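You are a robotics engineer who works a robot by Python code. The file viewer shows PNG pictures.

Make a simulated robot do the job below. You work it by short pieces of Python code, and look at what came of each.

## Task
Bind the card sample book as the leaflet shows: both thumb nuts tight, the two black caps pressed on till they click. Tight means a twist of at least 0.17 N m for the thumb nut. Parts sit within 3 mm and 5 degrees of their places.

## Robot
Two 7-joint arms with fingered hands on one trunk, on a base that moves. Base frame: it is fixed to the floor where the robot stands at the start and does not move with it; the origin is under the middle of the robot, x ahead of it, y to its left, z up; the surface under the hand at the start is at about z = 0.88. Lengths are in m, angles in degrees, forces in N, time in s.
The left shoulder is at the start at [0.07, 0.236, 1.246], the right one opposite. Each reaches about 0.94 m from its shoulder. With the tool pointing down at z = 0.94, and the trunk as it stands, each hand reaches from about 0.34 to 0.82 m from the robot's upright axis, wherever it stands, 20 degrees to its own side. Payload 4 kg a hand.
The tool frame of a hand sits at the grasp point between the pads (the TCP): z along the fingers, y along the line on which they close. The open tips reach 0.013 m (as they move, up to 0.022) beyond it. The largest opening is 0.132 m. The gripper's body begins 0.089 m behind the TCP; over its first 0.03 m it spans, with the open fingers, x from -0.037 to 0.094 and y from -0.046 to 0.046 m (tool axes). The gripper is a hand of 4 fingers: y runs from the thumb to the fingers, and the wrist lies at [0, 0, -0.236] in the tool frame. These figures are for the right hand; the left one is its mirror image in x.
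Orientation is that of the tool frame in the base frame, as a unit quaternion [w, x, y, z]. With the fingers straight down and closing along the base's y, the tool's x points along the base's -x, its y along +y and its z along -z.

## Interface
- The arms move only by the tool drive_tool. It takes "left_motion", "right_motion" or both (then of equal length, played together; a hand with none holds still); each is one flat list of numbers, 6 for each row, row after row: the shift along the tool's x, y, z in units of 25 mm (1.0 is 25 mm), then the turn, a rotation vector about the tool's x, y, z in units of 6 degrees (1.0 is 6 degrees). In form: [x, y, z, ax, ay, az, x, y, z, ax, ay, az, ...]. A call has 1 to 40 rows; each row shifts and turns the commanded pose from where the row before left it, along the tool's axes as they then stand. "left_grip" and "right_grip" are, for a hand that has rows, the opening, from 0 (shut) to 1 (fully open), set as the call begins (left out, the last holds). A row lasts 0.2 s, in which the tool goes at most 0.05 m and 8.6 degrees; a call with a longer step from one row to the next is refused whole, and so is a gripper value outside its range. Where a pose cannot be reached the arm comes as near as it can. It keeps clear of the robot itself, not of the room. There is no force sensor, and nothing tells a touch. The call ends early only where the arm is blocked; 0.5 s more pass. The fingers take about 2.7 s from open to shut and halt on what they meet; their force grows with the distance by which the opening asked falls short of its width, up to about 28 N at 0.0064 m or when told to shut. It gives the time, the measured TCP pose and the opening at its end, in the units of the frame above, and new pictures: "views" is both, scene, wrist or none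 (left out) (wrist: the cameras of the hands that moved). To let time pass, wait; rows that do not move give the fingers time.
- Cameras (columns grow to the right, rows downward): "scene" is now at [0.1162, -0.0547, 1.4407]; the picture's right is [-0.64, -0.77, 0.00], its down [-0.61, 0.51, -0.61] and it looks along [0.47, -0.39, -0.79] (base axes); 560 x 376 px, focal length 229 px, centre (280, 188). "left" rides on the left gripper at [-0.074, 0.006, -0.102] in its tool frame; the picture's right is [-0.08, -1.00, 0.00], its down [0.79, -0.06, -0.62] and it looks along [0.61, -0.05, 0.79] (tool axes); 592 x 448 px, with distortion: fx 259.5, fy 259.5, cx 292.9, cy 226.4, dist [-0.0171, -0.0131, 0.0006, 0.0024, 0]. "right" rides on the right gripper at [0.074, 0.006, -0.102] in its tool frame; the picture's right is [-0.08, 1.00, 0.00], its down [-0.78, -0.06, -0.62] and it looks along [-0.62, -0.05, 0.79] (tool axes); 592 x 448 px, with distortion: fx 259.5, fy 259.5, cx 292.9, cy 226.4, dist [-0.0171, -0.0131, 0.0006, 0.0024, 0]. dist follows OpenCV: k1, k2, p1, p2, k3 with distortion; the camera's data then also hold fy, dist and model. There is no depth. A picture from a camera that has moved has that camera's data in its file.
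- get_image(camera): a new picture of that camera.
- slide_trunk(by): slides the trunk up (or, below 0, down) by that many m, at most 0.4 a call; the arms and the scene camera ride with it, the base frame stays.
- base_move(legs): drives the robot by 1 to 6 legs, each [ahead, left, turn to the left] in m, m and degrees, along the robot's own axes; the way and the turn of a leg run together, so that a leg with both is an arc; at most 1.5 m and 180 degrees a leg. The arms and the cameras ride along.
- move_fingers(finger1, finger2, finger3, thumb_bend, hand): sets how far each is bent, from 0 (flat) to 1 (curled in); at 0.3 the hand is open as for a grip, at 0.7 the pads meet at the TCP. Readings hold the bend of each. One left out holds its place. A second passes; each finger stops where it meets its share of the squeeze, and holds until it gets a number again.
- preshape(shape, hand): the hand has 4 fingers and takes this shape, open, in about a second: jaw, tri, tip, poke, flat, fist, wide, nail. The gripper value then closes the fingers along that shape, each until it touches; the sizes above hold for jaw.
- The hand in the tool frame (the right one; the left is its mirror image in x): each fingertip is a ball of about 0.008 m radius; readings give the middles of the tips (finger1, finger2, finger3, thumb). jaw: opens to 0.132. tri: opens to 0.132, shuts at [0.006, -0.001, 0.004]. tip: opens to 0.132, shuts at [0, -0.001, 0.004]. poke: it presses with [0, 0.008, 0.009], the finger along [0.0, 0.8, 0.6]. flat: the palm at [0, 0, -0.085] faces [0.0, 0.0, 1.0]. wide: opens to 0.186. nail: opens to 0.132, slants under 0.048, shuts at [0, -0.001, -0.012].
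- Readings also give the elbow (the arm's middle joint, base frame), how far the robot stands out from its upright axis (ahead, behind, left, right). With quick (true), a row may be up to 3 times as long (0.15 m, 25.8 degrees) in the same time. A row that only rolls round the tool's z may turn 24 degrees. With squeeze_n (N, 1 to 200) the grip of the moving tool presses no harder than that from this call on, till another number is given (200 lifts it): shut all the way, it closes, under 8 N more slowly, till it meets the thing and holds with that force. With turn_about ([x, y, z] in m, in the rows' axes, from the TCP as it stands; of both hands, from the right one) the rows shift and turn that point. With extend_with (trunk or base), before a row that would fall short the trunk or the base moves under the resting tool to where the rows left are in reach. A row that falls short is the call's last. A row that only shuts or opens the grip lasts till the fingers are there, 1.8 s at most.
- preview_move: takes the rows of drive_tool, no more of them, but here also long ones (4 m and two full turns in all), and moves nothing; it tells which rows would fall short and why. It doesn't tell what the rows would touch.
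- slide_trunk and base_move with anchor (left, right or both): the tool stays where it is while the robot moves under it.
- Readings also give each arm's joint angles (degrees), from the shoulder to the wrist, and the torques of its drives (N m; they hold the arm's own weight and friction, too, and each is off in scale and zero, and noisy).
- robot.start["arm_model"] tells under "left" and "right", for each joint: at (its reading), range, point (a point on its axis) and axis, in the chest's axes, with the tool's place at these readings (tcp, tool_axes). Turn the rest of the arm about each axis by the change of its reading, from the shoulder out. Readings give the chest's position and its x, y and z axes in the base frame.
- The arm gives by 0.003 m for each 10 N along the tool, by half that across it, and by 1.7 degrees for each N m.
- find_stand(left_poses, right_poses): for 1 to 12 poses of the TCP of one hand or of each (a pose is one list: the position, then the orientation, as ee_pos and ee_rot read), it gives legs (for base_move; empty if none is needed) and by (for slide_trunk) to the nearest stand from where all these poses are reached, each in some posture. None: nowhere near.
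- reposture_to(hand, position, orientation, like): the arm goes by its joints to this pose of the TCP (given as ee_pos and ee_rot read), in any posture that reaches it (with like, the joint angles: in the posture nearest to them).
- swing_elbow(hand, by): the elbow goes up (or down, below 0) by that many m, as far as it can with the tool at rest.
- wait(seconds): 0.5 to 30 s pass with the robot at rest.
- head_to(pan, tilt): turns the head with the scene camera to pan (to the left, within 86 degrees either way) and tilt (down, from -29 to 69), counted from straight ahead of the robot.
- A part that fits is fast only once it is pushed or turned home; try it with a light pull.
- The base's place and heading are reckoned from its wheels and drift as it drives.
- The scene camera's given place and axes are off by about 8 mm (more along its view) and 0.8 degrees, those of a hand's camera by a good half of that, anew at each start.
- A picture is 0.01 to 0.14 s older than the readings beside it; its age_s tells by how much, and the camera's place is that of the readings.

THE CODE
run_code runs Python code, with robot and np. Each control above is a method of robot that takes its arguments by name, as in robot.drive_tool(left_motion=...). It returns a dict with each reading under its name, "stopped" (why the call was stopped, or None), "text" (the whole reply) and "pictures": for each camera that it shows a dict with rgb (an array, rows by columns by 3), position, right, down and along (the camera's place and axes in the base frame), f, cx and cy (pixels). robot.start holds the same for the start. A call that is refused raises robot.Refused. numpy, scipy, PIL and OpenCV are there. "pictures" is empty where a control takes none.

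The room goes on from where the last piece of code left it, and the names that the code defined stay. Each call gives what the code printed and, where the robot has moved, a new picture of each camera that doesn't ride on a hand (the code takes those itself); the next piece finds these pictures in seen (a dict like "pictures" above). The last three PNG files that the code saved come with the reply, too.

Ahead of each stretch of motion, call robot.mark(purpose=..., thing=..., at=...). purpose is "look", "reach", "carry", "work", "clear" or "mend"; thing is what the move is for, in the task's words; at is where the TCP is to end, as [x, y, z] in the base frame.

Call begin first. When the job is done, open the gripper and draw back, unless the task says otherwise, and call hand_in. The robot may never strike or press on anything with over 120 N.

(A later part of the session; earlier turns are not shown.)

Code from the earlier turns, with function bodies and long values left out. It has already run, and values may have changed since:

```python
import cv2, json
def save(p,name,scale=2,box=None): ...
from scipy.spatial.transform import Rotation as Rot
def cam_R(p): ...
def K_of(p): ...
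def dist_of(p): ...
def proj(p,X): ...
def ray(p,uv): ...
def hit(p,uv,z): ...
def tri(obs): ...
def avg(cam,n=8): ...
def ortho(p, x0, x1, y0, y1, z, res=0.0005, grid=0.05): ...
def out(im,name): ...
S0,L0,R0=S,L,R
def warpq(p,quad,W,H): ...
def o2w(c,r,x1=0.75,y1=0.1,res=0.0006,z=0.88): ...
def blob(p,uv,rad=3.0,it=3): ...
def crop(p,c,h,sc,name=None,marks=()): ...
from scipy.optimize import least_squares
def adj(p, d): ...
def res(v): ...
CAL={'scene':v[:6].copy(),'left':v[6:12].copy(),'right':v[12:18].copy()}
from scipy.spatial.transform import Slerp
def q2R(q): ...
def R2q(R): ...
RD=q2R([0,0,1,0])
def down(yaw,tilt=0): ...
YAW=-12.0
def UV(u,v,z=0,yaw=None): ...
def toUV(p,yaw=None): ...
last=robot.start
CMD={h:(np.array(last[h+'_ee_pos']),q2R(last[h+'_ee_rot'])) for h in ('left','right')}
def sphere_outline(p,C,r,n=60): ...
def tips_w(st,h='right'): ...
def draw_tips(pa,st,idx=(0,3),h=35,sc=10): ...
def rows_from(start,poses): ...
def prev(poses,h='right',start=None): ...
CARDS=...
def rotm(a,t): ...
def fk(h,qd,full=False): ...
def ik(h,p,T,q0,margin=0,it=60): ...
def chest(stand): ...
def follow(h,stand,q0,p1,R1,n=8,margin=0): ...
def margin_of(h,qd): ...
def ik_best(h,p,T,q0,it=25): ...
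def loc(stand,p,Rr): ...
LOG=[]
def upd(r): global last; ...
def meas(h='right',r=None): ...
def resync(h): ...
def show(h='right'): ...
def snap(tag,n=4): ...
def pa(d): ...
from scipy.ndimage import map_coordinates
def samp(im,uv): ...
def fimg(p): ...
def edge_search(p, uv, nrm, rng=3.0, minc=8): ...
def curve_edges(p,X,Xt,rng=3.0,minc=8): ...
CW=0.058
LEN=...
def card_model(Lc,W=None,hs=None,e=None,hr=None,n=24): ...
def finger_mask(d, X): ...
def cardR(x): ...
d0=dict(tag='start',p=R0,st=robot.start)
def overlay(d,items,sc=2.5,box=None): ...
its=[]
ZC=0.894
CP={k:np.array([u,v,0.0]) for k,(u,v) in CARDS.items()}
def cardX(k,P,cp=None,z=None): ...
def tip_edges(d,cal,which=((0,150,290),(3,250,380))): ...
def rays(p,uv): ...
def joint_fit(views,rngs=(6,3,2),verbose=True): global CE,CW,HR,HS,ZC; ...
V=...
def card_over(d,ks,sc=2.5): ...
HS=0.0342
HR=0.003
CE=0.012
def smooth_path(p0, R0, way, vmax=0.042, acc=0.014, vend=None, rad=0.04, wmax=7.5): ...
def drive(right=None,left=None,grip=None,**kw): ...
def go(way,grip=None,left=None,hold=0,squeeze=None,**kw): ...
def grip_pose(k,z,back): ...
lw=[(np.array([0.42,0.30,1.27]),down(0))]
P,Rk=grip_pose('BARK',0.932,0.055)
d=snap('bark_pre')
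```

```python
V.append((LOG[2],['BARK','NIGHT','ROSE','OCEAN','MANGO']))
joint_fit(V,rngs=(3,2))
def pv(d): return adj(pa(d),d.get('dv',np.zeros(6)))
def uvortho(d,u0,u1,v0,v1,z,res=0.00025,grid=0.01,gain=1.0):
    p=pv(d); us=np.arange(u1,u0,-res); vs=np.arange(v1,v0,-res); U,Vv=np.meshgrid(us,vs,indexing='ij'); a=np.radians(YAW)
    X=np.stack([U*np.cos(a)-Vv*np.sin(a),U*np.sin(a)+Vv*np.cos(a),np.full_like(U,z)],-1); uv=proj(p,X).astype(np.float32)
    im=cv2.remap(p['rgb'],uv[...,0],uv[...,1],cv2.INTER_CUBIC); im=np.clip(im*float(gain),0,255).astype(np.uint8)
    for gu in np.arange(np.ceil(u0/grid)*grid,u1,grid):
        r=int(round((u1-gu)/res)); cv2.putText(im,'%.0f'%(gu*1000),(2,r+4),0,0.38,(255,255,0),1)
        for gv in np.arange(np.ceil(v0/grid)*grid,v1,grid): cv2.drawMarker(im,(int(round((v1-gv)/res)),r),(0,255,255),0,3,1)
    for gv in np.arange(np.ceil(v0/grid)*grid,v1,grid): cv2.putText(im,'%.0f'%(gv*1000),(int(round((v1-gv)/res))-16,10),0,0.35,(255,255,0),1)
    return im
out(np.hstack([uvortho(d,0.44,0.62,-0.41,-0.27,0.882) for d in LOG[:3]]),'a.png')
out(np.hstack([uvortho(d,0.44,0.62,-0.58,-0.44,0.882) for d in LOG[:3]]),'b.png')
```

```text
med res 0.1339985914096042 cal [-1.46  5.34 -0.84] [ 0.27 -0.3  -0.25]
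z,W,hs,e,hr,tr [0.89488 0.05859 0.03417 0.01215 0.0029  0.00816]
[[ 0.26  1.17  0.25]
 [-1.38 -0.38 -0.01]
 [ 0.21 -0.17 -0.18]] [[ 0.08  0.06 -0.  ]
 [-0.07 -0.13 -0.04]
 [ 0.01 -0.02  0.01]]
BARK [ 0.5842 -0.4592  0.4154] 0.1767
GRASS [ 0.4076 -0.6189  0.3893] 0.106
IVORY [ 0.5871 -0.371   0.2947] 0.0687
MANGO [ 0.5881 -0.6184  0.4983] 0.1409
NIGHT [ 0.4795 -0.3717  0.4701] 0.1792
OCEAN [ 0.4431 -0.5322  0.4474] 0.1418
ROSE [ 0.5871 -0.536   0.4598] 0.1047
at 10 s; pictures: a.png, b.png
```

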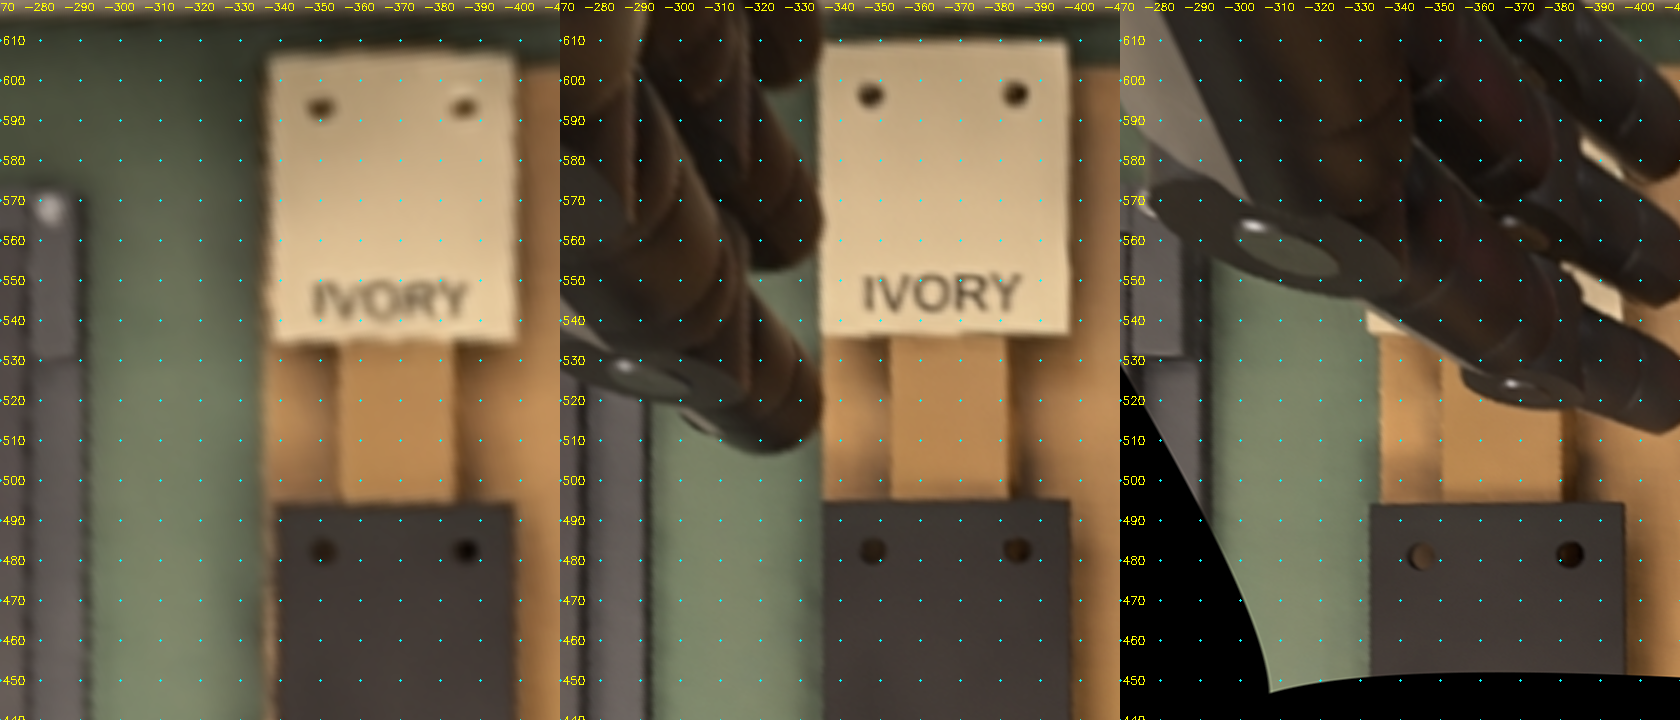

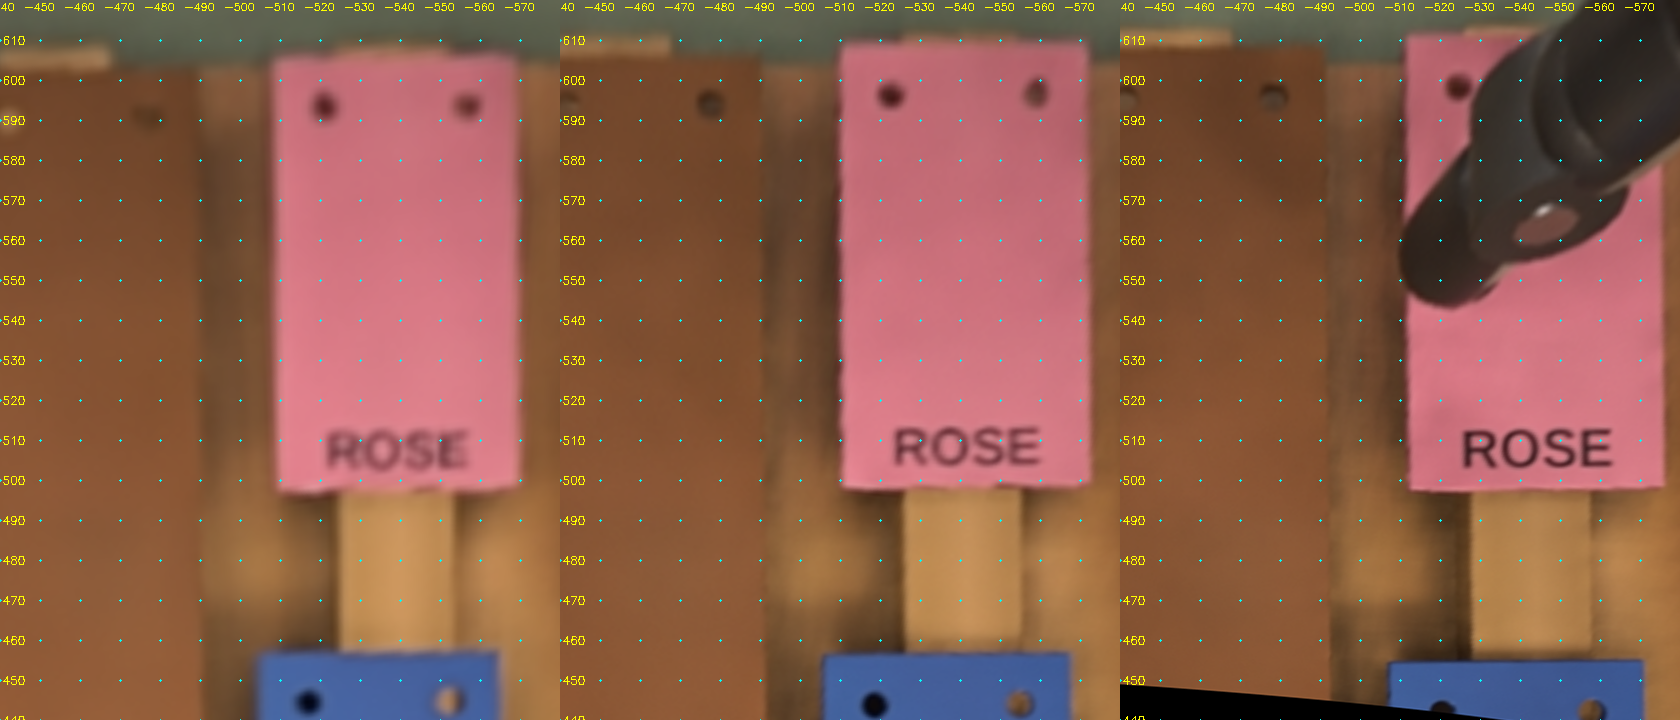

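```python
ZG=0.8982
def grip_pose(k,z,back):
    return cardX(k,np.array([-back,0.0013,0]),z=z),down(YAW+CP[k][2])
P,Rk=grip_pose('BARK',ZG,0.055)
go([(P,Rk)],acc=0.008,vend=0.004)
drive([CMD['right']],grip=0.0,squeeze_n=8); show(); print(last['right_fingertips'],last['right_bend'])
d=snap('bark_grip'); out(card_over(d,['BARK','NIGHT','ROSE']),'a.png')
```

```text
t 11.2 right uvz [ 0.5289 -0.4582  0.8985] err mm [-0.3  0.1  0.3] deg [0.08 0.35 0.11] w 0.0679 j [69.1, 76.8, -96.8, 84.5, -62.7, -2.1, 19.0]
t 12.7 right uvz [ 0.5289 -0.4582  0.8988] err mm [-0.3  0.1  0.6] deg [ 0.08  0.35 -0.01] w 0.0539 j [69.1, 76.9, -96.7, 84.6, -62.7, -2.2, 19.0]
[[0.0233, 0.0338, 0.0052], [0.0002, 0.0339, 0.005], [-0.0231, 0.0335, 0.005], [0.0004, -0.037, 0.0032]] [0.54, 0.54, 0.54, 0.53]
at 13 s; pictures: scene, a.png
```

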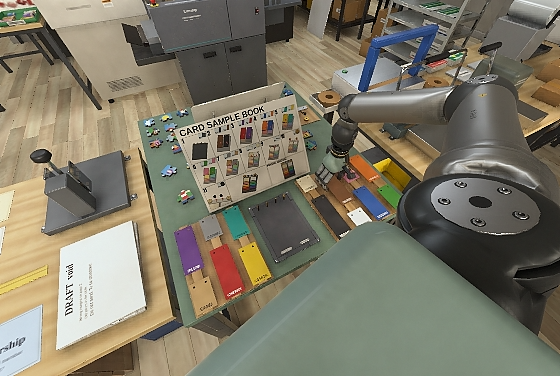

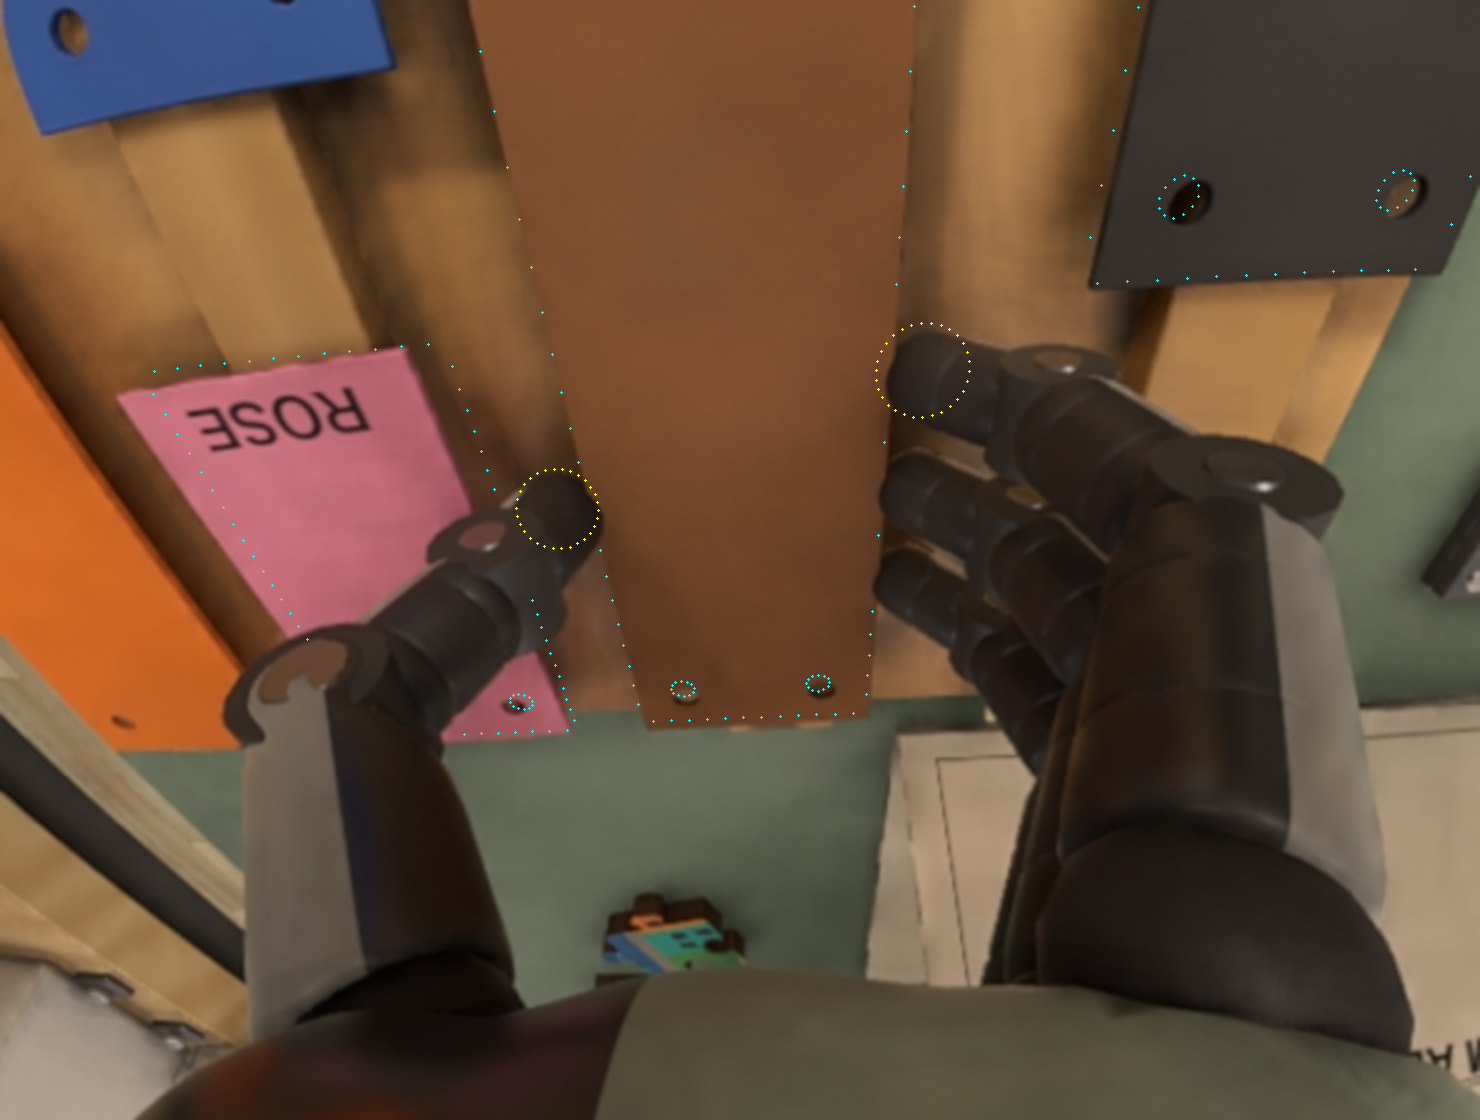

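```python
LOG[3]['tips']=False
V.append((LOG[3],['NIGHT','OCEAN','MANGO']))
joint_fit(V,rngs=(6,3,2))
def fit_card(d,k,X0,R0_,rngs=(6,3,2),prior=(0.01,0.01,0.01,5,5,5),cam=None,useK=None,show_=False,model=None):
    # free 6-dof pose of a card (origin between its holes, top face) in one picture
    p=cam or pa(d); P,T,K=model or card_model(LEN[k],n=40); x=np.zeros(6)
    def pose(x): return X0+R0_.apply(x[:3]),R0_*Rot.from_rotvec(np.radians(x[3:]))
    for rg in rngs:
        o,Rc=pose(x); X=o+Rc.apply(P); m=finger_mask(d,X)&(proj(p,X)[:,0]>-1000)
        if rg>3.5: m&=K<4
        if useK is not None: m&=np.isin(K,useK)
        idx=np.where(m)[0]; e,n,ok=curve_edges(p,X[idx],Rc.apply(T[idx]),rg,4); idx,e,n=idx[ok],e[ok],n[ok]
        def f(x):
            o,Rc=pose(x); return np.r_[((proj(p,o+Rc.apply(P[idx]))-e)*n).sum(1)/0.3,x/np.array(prior)]
        s=least_squares(f,x,loss='cauchy',x_scale=[1e-3]*3+[1]*3); x=s.x
    o,Rc=pose(x); cov=np.sqrt(np.diag(np.linalg.inv(s.jac.T@s.jac)))
    info=dict(res=float(np.median(np.abs(s.fun[:-6]))*0.3),n=np.bincount(K[idx],minlength=6).tolist(),sd=np.round(cov*[1e3,1e3,1e3,1,1,1],2),X=(o+Rc.apply(P)),e=e)
    return o,Rc,info
def Rz(a): return Rot.from_euler('z',a,degrees=True)
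def rpy(Rc): return np.round(np.degrees((Rz(YAW).inv()*Rc).as_rotvec()),2)
d=LOG[3]
for k in ('BARK','ROSE'):
    o,Rc,inf=fit_card(d,k,UV(CP[k][0],CP[k][1],ZC),Rz(YAW+CP[k][2]),rngs=(14,6,3,2),cam=pv(d),prior=(0.01,0.01,0.01 if k=='BARK' else 0.0003,5 if k=='BARK' else .2,5 if k=='BARK' else .2,5))
    print(k,np.round(toUV(o),4),rpy(Rc),inf['res'],inf['n'],inf['sd'])
print(np.round([toUV(t) for t in tips_w(d['st'])],4))
out(card_over(d,['BARK','NIGHT','OCEAN','MANGO']),'a.png')
```

```text
med res 0.12463444497287061 cal [-1.24  5.38 -0.81] [ 0.3  -0.38 -0.28]
z,W,hs,e,hr,tr [ 8.95390000e-01  5.85500000e-02 -1.84972334e+06  1.23500000e-02
  3.86782185e+05  8.16000000e-03]
[[ 0.43  0.94  0.4 ]
 [-1.28 -0.23 -0.22]
 [ 0.56  0.15 -0.34]
 [-0.39 -0.47  0.24]] [[ 0.    0.12  0.03]
 [-0.12 -0.05 -0.02]
 [-0.01  0.   -0.02]
 [ 0.22 -0.14 -0.03]]
BARK [ 0.5839 -0.4588  0.4622] 0.1764
GRASS [ 0.4076 -0.6184  0.3769] 0.1061
IVORY [ 0.5872 -0.3708  0.3136] 0.0689
MANGO [ 0.5884 -0.6179  0.4135] 0.1412
NIGHT [ 0.4794 -0.3717  0.4324] 0.1789
OCEAN [ 0.443  -0.5318  0.4801] 0.141
ROSE [ 0.5872 -0.5356  0.4623] 0.1048
BARK [ 0.5844 -0.459   0.8953] [-0.95 -0.16  0.66] 0.09933449773807652 [20, 24, 10, 0, 0, 0] [0.32 0.07 0.22 0.29 0.14 0.04]
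ROSE [ 0.5878 -0.5388  0.8951] [-0.02  0.35  3.38] 0.10370542731133384 [26, 26, 7, 12, 0, 0] [0.13 0.15 0.18 0.15 0.17 0.12]
[[ 0.5054 -0.4246  0.8938]
 [ 0.5285 -0.4243  0.8938]
 [ 0.5518 -0.4246  0.8937]
 [ 0.5288 -0.4952  0.8956]]
at 13 s; pictures: a.png
```

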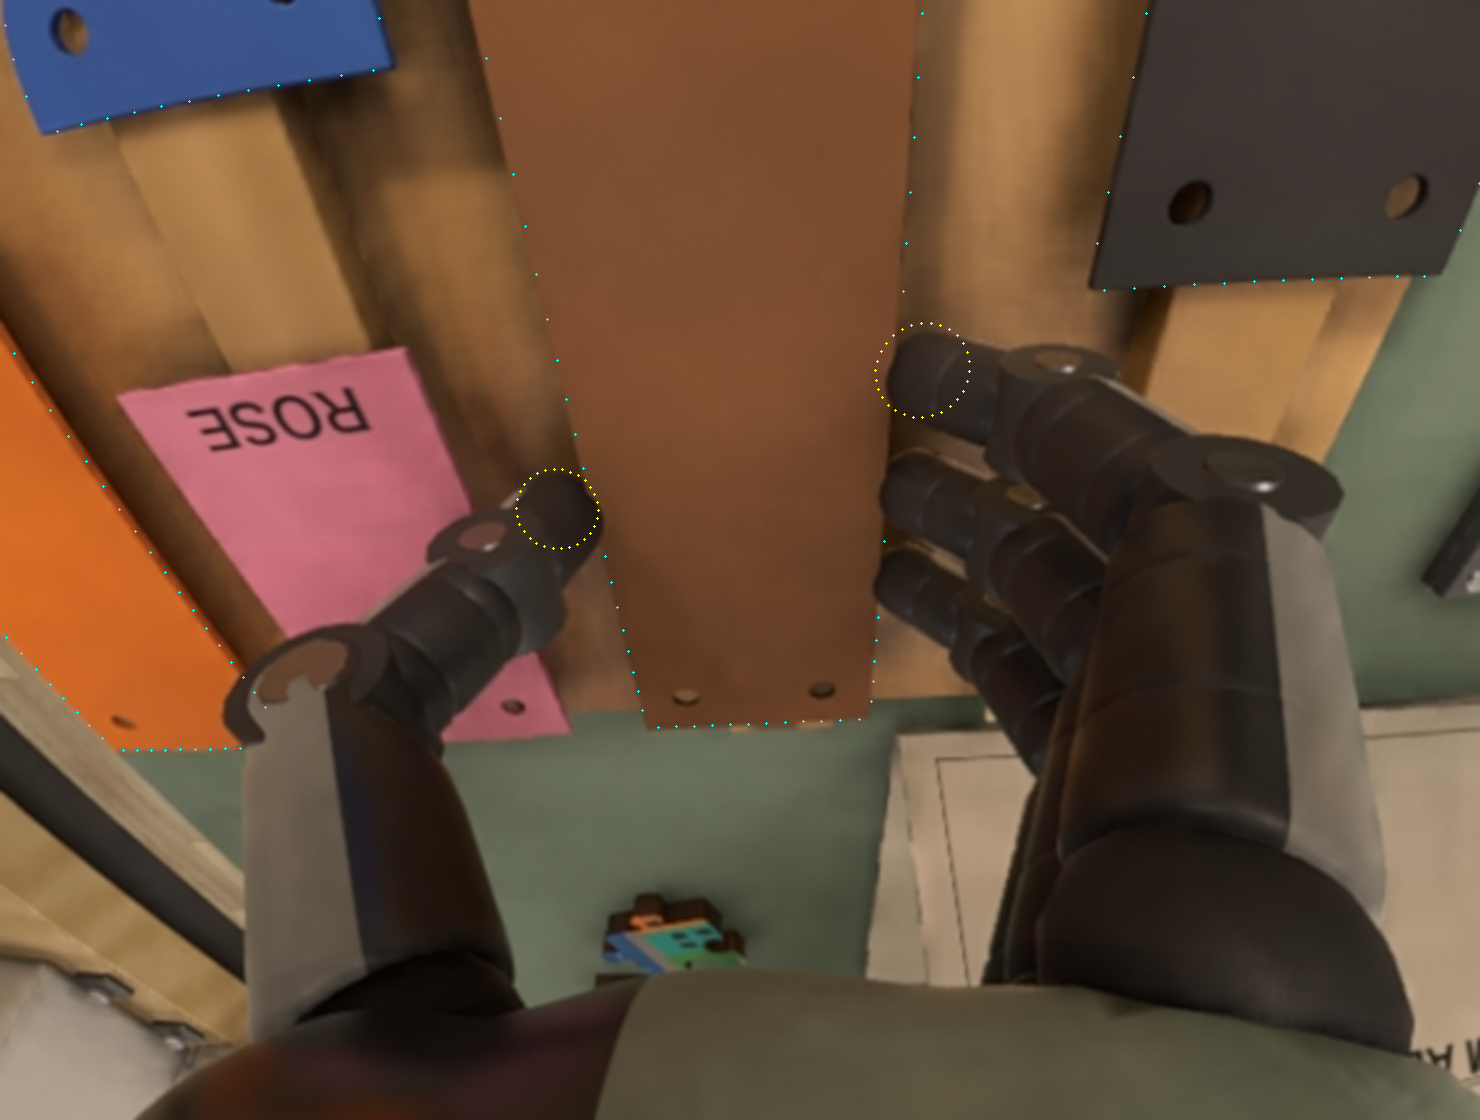

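```python
HS=0.03417;HR=0.0029;CE=0.0122
CP['ROSE']=np.array([0.5878,-0.5388,3.38])
robot.mark(purpose='carry',thing='BARK card',at=[float(x) for x in UV(0.49,-0.174,0.905)])
p0=CMD['right'][0]
go([(p0+[0,0,0.045],CMD['right'][1]),(UV(0.445,-0.205,0.945),down(-11.6))],acc=0.009,rad=0.03)
d=snap('bark_c1',6); print(last['right_fingertips'])
def inhand_guess(d,back):
    P0,R0_=meas('right',d['st']); return P0+R0_.apply([-back,-0.0013,0.0032]),R0_*RD.inv()
o,Rc,inf=fit_card(d,'BARK',*inhand_guess(d,0.055)); P0,R0_=meas()
print(np.round(toUV(o),4),rpy(Rc),inf['res'],inf['n'],inf['sd'],'in tool',np.round(R0_.inv().apply(o-P0),4))
out(overlay(d,[(inf['X'],(0,255,255))]),'a.png')
```

```text
t 16.2 right uvz [ 0.4448 -0.2032  0.9433] err mm [-0.2  1.8 -1.7] deg [-0.01  0.11  0.12] w 0.0539 j [75.6, 61.6, -98.8, 120.3, -74.5, -16.7, 68.5]
[[0.0233, 0.0338, 0.0052], [0.0002, 0.0339, 0.005], [-0.0231, 0.0335, 0.005], [0.0004, -0.037, 0.0032]]
[ 0.5033 -0.2054  0.9394] [-0.81 -0.33  0.76] 0.12490288272331526 [22, 29, 12, 0, 12, 12] [0.29 0.06 0.2  0.31 0.12 0.03] in tool [-0.0585 -0.0028  0.0038]
at 16 s; pictures: scene, a.png
```

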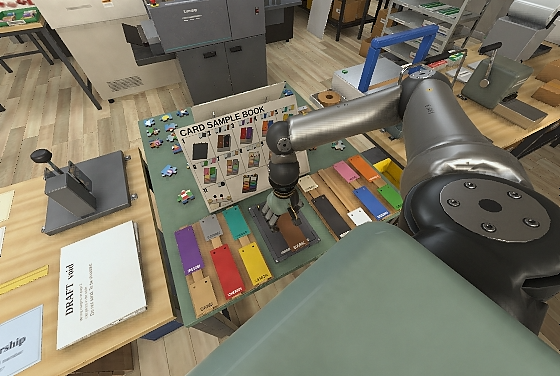

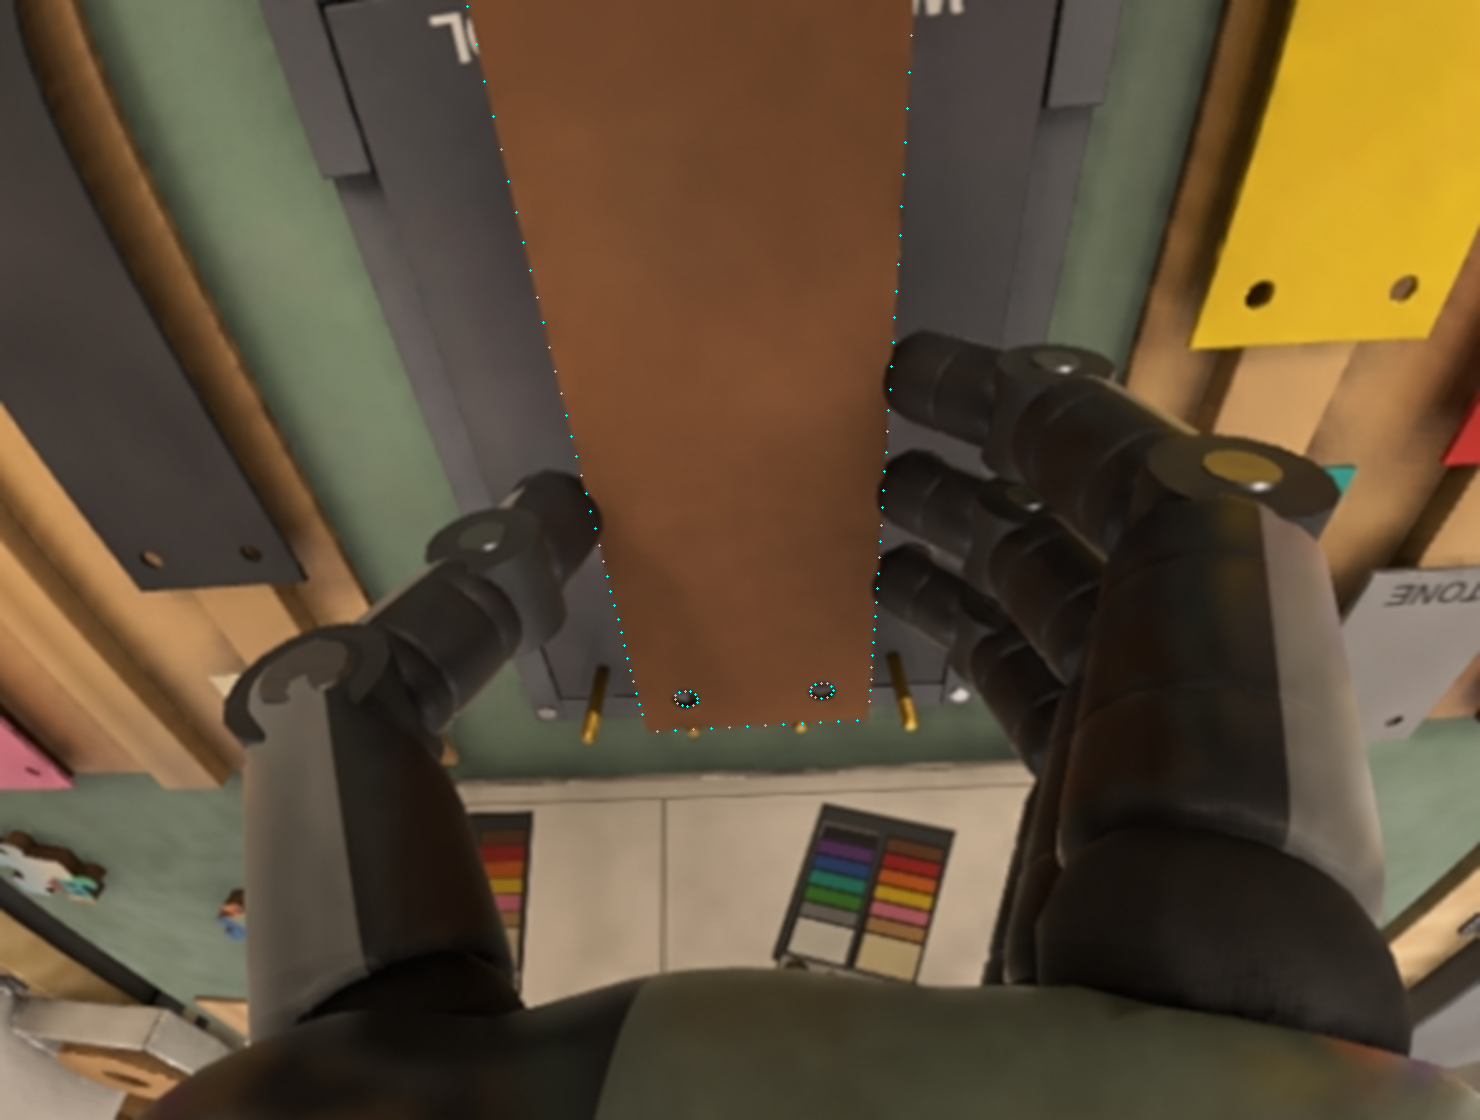

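```python
for d in LOG:
    P0,R0_=meas('right',d['st']); p=d['p']
    print(d['tag'],np.round(R0_.inv().apply(p['position']-P0),4),np.round(R0_.inv().apply(p['along']),4),np.round(R0_.inv().apply(p['right']),4))
g=robot.get_image(camera='right'); print(g['text'],g['taken']); print(g['pictures']['right']['position'],LOG[-1]['p']['position'])
d=LOG[-1]
im=crop(d['p'],(300,280),95,8); out(im[480:1040],'a.png')
```

```text
start [ 0.0726  0.0057 -0.1027] [-0.6143 -0.0495  0.7876] [-7.910e-02  9.969e-01  8.000e-04]
h1 [ 0.0718  0.0055 -0.1017] [-0.6141 -0.046   0.7879] [-0.0768  0.997  -0.0016]
bark_pre [ 0.0733  0.006  -0.1021] [-0.6168 -0.0499  0.7855] [-0.0782  0.9969  0.0019]
bark_grip [ 0.0723  0.0066 -0.1028] [-0.617  -0.0488  0.7854] [-0.0751  0.9971  0.003 ]
bark_c1 [ 0.0708  0.0043 -0.1021] [-0.6143 -0.0477  0.7876] [-7.76e-02  9.97e-01 -3.00e-04]
taken 
[ 0.3245 -0.2729  1.0455] [ 0.3245 -0.2729  1.0455]
at 16 s; pictures: a.png
```

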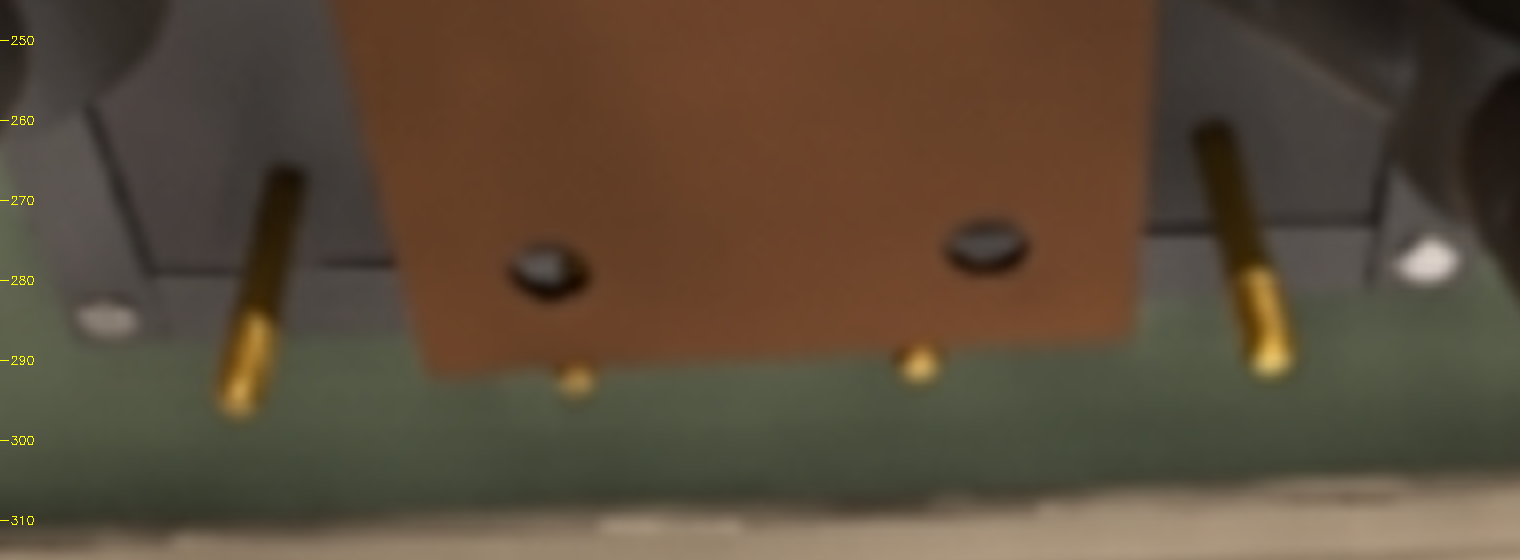

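```python
def bright_c(p,uv,rad=2.6,it=4):
    im=fimg(p); g=im[...,0]*1.0+im[...,1]*0.6-im[...,2]*1.0; uv=np.array(uv,float)
    for _ in range(it):
        u0,v0=int(round(uv[0])),int(round(uv[1])); n=6; vv,uu=np.mgrid[v0-n:v0+n+1,u0-n:u0+n+1]; a=g[vv,uu]; dd=np.hypot(uu-uv[0],vv-uv[1])
        m=np.clip(rad+0.5-dd,0,1); top=(a*(dd<rad)).max(); bg=np.median(a[(dd>rad+1)&(dd<rad+3)])
        w=np.clip(a-(bg+0.5*(top-bg)),0,None)*m; uv=np.array([(w*uu).sum(),(w*vv).sum()])/w.sum()
    return uv
d=LOG[4]; p=pa(d)
tp=[bright_c(p,g,2.2) for g in [(363.7,289.7),(319.9,290.5),(277,292.6),(234.8,294.8)]]; print(np.round(tp,2))
bs=[np.array([356.6,261.9]),np.array([241.1,267.3])]
scr=[blob(p,g,4.5) for g in [(383.5,277.3),(218.3,285)]]; print(scr)
def jigX(j,loc_): return UV(j[0],j[1],j[2])+Rz(YAW+j[3]).apply(loc_)
PV=np.array([1.5,0.5,-0.5,-1.5])*HS
def f(x):
    r=[(proj(p,jigX(x,[0,PV[i],0]))-tp[i])*(1 if i in(1,2) else 0.5) for i in range(4)]
    r+=[proj(p,jigX(x,[0,PV[i],-x[4]]))-b for i,b in zip((0,3),bs)]
    return np.r_[np.concatenate(r)/0.3,(x[3]-0.4)/0.3]
s=least_squares(f,[0.546,-0.21,0.916,0.4,0.028]); print(np.round(s.x,4),np.round(s.fun*0.3,2)); JIG=s.x.copy()
for i,(a,b) in enumerate([((432.8,165.3),(441.3,174)),((411.7,162.7),(419.3,171))]):
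    print('view0',np.round(proj(pv(LOG[0]),jigX(JIG,[[0,PV[2+i],-JIG[4]],[0,PV[2+i],0]])),1),a,b)
X=np.array([jigX(JIG,[0,PV[i],z]) for i in range(4) for z in (0,-JIG[4])])
out(np.hstack([crop(LOG[1]['p'],(555,172),45,8,marks=proj(pv(LOG[1]),X)),crop(LOG[0]['p'],(425,168),45,8,marks=proj(pv(LOG[0]),X))]),'a.png')
```

```text
[[363.96 288.79]
 [320.   290.42]
 [277.11 292.33]
 [235.06 293.42]]
[array([383.64549681, 277.67153809]), array([218.44900027, 284.98236432])]
[ 0.5445 -0.2092  0.9176  0.3797  0.0292] [-0.17 -0.07 -0.02  0.07  0.   -0.12  0.03  0.22  0.11  0.01 -0.01 -0.04
 -0.02]
view0 [[431.7 166.4]
 [440.  175. ]] (432.8, 165.3) (441.3, 174)
view0 [[410.6 163.6]
 [417.8 172.1]] (411.7, 162.7) (419.3, 171)
at 16 s; pictures: a.png
```

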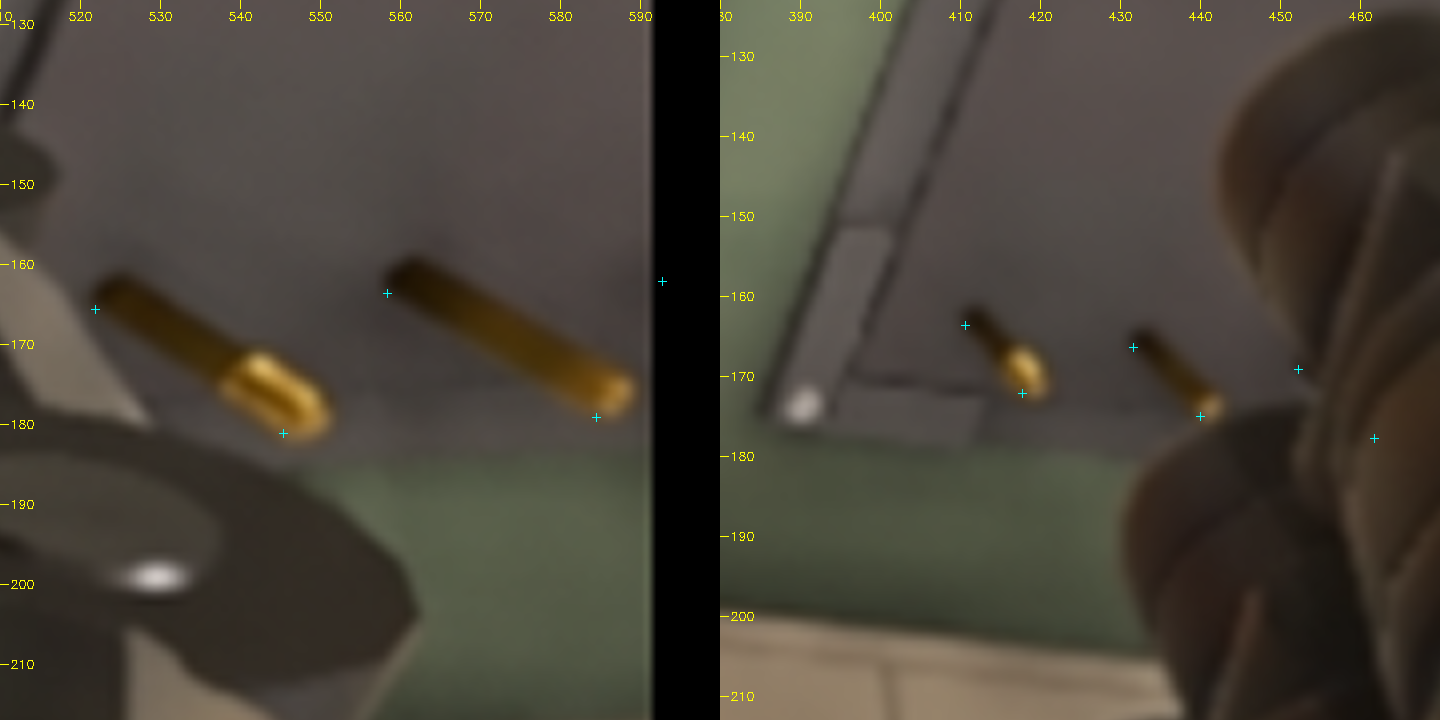

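```python
def move_card(o,Rc,o2,R2):
    # tool pose that takes a held part from (o,Rc) to (o2,R2)
    D=R2*Rc.inv(); P,Rr=CMD['right']; return o2+D.apply(P-o),D*Rr
COL={'WARM':HS,'COOL':-HS}
tgt=move_card(o,Rc,jigX(JIG,[-0.027,COL['WARM'],0.008]),Rz(YAW+JIG[3]))
o,Rc,inf=fit_card(LOG[4],'BARK',*inhand_guess(LOG[4],0.057))
tgt=move_card(o,Rc,jigX(JIG,[-0.027,COL['WARM'],0.008]),Rz(YAW+JIG[3]))
print(np.round(toUV(tgt[0]),4),rpy(tgt[1]*RD.inv()))
go([tgt],acc=0.009,vend=0.004)
d=snap('bark_hov',6)
o,Rc,inf=fit_card(d,'BARK',*inhand_guess(d,0.057)); P0,R0_=meas()
print(np.round(toUV(o),4),rpy(Rc),inf['res'],inf['n'],inf['sd'],'in tool',np.round(R0_.inv().apply(o-P0),4))
X=np.array([jigX(JIG,[0,PV[i],z]) for i in range(4) for z in (0,-JIG[4])])
out(overlay(d,[(inf['X'],(0,255,255)),(X,(255,0,0))]),'a.png')
im=crop(d['p'],(270,290),110,7,marks=proj(pa(d),X)); out(im[480:1040],'b.png')
```

```text
[ 0.4591 -0.1744  0.9315] [0.81 0.33 0.02]
t 17.5 right uvz [ 0.4591 -0.174   0.9303] err mm [ 0.   0.4 -1.2] deg [-0.16  0.08 -0.07] w 0.0539 j [74.3, 56.0, -98.4, 115.7, -73.6, -16.6, 69.9]
[ 0.5142 -0.1753  0.9257] [ 0.63 -0.64  0.44] 0.13032612545612735 [21, 30, 12, 0, 11, 12] [0.3  0.07 0.21 0.29 0.14 0.04] in tool [-0.0551 -0.0012  0.0042]
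at 17 s; pictures: scene, a.png, b.png
```

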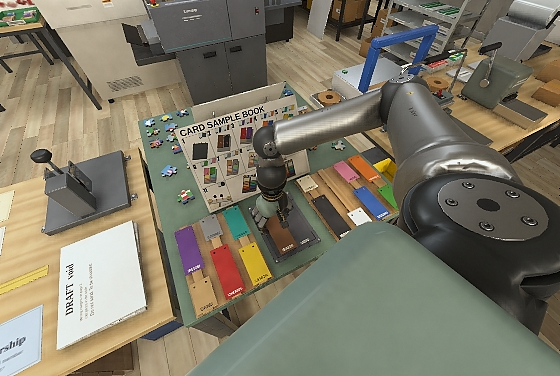

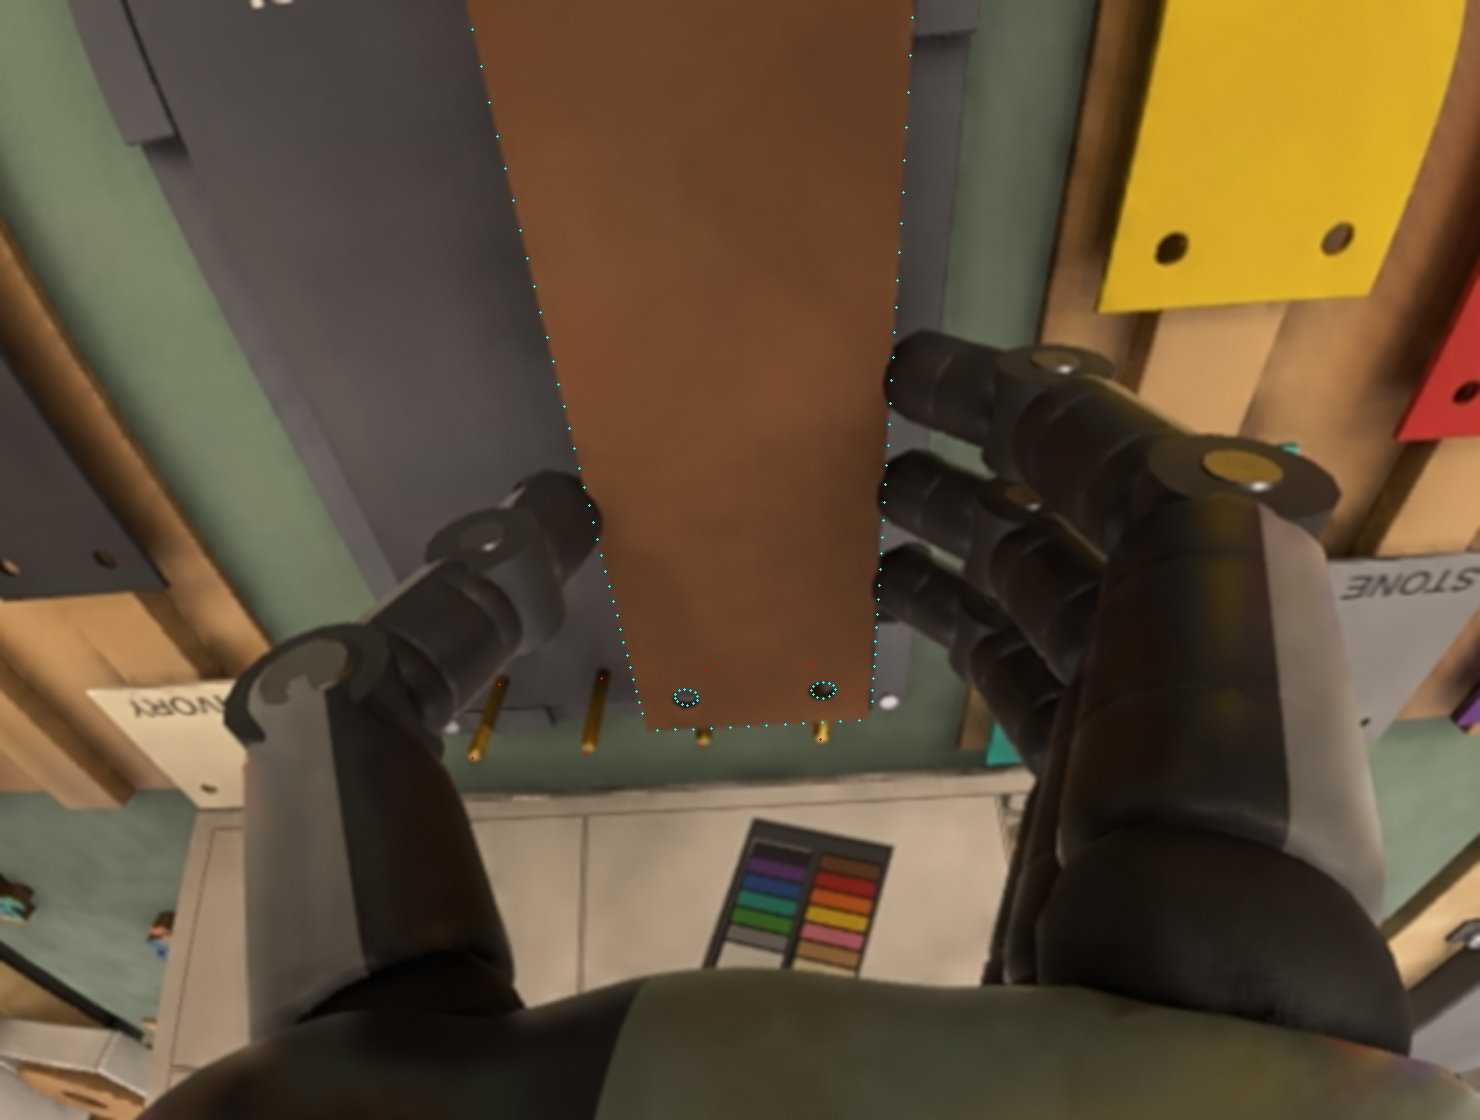

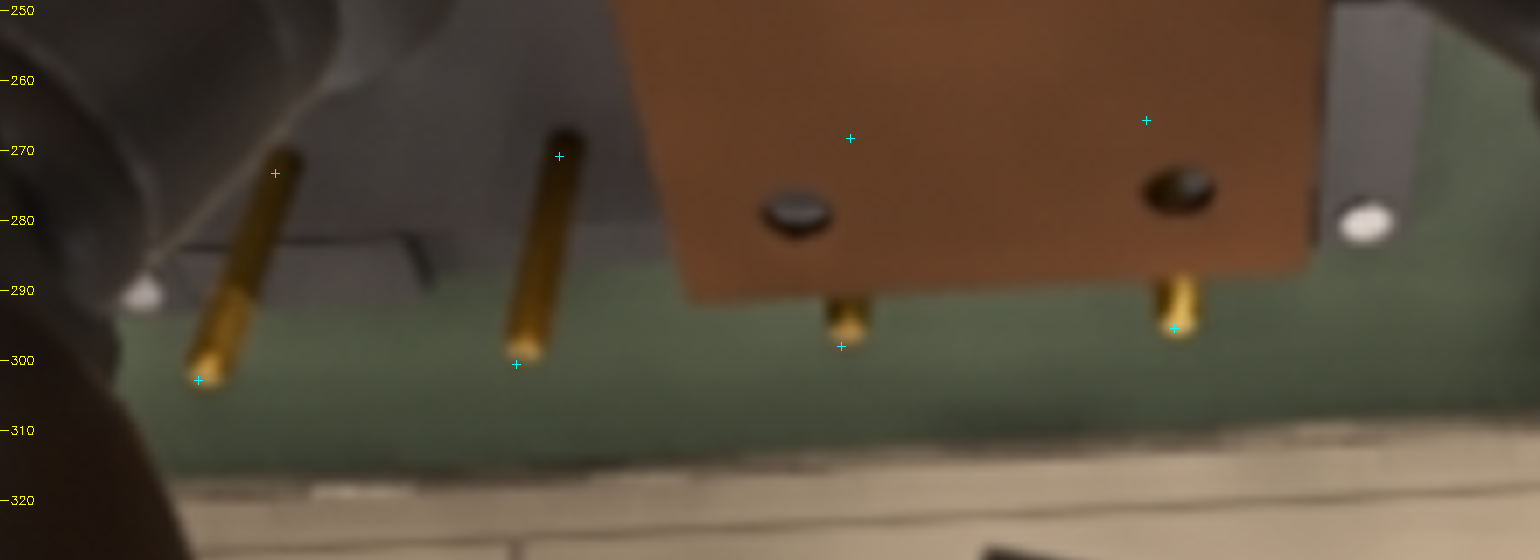

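```python
def post_sil(p,j,i,r,z0,z1,n):
    # side silhouette points of post i between heights z0..z1 (relative to the tips), and the far rim of its top
    c=jigX(j,[0,PV[i],0]); v=c-p['position']; v[2]=0; v/=np.linalg.norm(v); s=np.array([-v[1],v[0],0]); zs=np.linspace(z0,z1,n)
    X=[c+sg*r*s+[0,0,z] for sg in (1,-1) for z in zs]; T=[[0,0,1.]]*(2*n)
    return np.array(X),np.array(T)
d=LOG[5]; p=pa(d)
tp=[bright_c(p,g,2.2) for g in [(328.3,294.6),(281,295.7),(235,298.4),(189.6,301.6)]]; print(np.round(tp,2))
scr5=[blob(p,g,4.5) for g in [(355,280.3),(180.3,290.7)]]; print(scr5)
np.set_printoptions(linewidth=200,suppress=True)
print(fimg(p)[288:300,322:335,0].astype(int)); print(fimg(p)[290:301,275:288,0].astype(int)); print(fimg(p)[292:304,229:242,0].astype(int)); print(fimg(p)[295:307,184:197,0].astype(int))
out(np.hstack([crop(p,c,10,20) for c in [(190,299),(235,297),(281,295),(328,293)]]),'a.png')
```

```text
[[328.57 293.64]
 [281.19 295.68]
 [235.06 297.96]
 [189.7  301.13]]
[array([355.14898748, 280.45253997]), array([180.47966998, 290.782517  ])]
[[105 106 106 104 106 113 130 141 130 114 105 101 100]
 [ 98  99  97  91  90 107 141 164 144 112  96  90  89]
 [ 91  93  92  84  77 100 147 179 155 112  91  84  81]
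 [ 86  89  90  82  74 102 159 194 164 114  90  82  80]
 [ 84  86  88  81  76 112 175 204 163 109  89  81  79]
 [ 84  86  86  81  86 134 193 210 161 105  86  81  79]
 [ 83  84  86  87 112 167 209 213 171 112  85  79  77]
 [ 82  84  85  94 131 182 208 202 166 110  82  77  76]
 [ 82  83  84  89 112 148 168 157 124  92  78  76  76]
 [ 82  84  83  84  89 100 108 102  89  81  78  76  77]
 [ 82  82  82  82  82  82  82  82  80  79  77  77  77]
 [ 80  80  80  80  79  78  79  79  78  77  76  76  76]]
[[ 90  91  92  91  91  92  92  92  91  89  91  92  92]
 [ 91  94  93  83  78  80  83  82  78  80  86  90  90]
 [ 94  97  95  75  61  66  75  75  68  73  84  90  88]
 [ 91  93  91  70  55  69  88  84  70  72  83  88  86]
 [ 87  89  88  73  65  88 115 109  84  76  84  86  84]
 [ 86  87  88  85  95 123 147 143 111  88  86  86  84]
 [ 86  86  88  96 123 148 164 160 129  97  88  85  84]
 [ 85  85  85  92 110 132 142 136 114  92  86  85  84]
 [ 83  84  83  84  90  98 102  98  91  86  83  83  84]
 [ 82  81  81  80  82  82  82  81  81  82  82  83  83]
 [ 80  80  79  79  79  79  79  79  79  80  81  82  82]]
[[ 72  72  73  75  71  72  77  79  75  70  71  75  76]
 [ 73  74  76  77  72  74  81  83  79  76  76  78  77]
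 [ 74  75  78  79  74  78  86  87  82  78  80  80  78]
 [ 75  76  80  79  76  82  93  93  85  80  82  81  79]
 [ 76  78  80  80  81  93 108 104  89  81  82  81  79]
 [ 78  79  83  86  99 119 134 124  98  84  82  80  79]
 [ 78  79  83  95 124 146 158 150 115  89  82  79  78]
 [ 78  78  81  94 123 139 150 150 119  90  81  78  78]
 [ 77  78  79  84  96 107 116 117  99  84  79  78  78]
 [ 76  76  77  78  78  82  87  87  81  78  78  77  77]
 [ 75  75  75  75  74  75  76  77  76  75  76  76  76]
 [ 74  73  74  74  73  73  73  74  74  73  75  74  74]]
[[ 81  81  82  84  81  78  84  98 110 109 100  95  92]
 [ 81  81  82  83  79  78  88 103 113 109  99  96  92]
 [ 82  81  82  83  78  77  89 104 111 106  99  95  91]
 [ 82  83  84  82  78  84  95 107 108 103  98  94  90]
 [ 83  84  84  80  85 106 123 121 107  98  95  92  88]
 [ 83  84  84  84 106 144 161 139 106  93  91  88  85]
 [ 81  82  86 100 136 172 177 142 101  87  85  84  82]
 [ 80  80  88 112 150 175 172 139 100  83  80  79  79]
 [ 77  77  80  97 127 148 148 123  94  80  77  76  76]
 [ 76  76  76  79  88  97  98  88  78  74  73  74  74]
 [ 76  76  74  73  73  73  73  72  72  72  73  72  73]
 [ 75  74  73  72  70  70  70  70  70  70  71  72  72]]
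at 17 s; pictures: a.png
```

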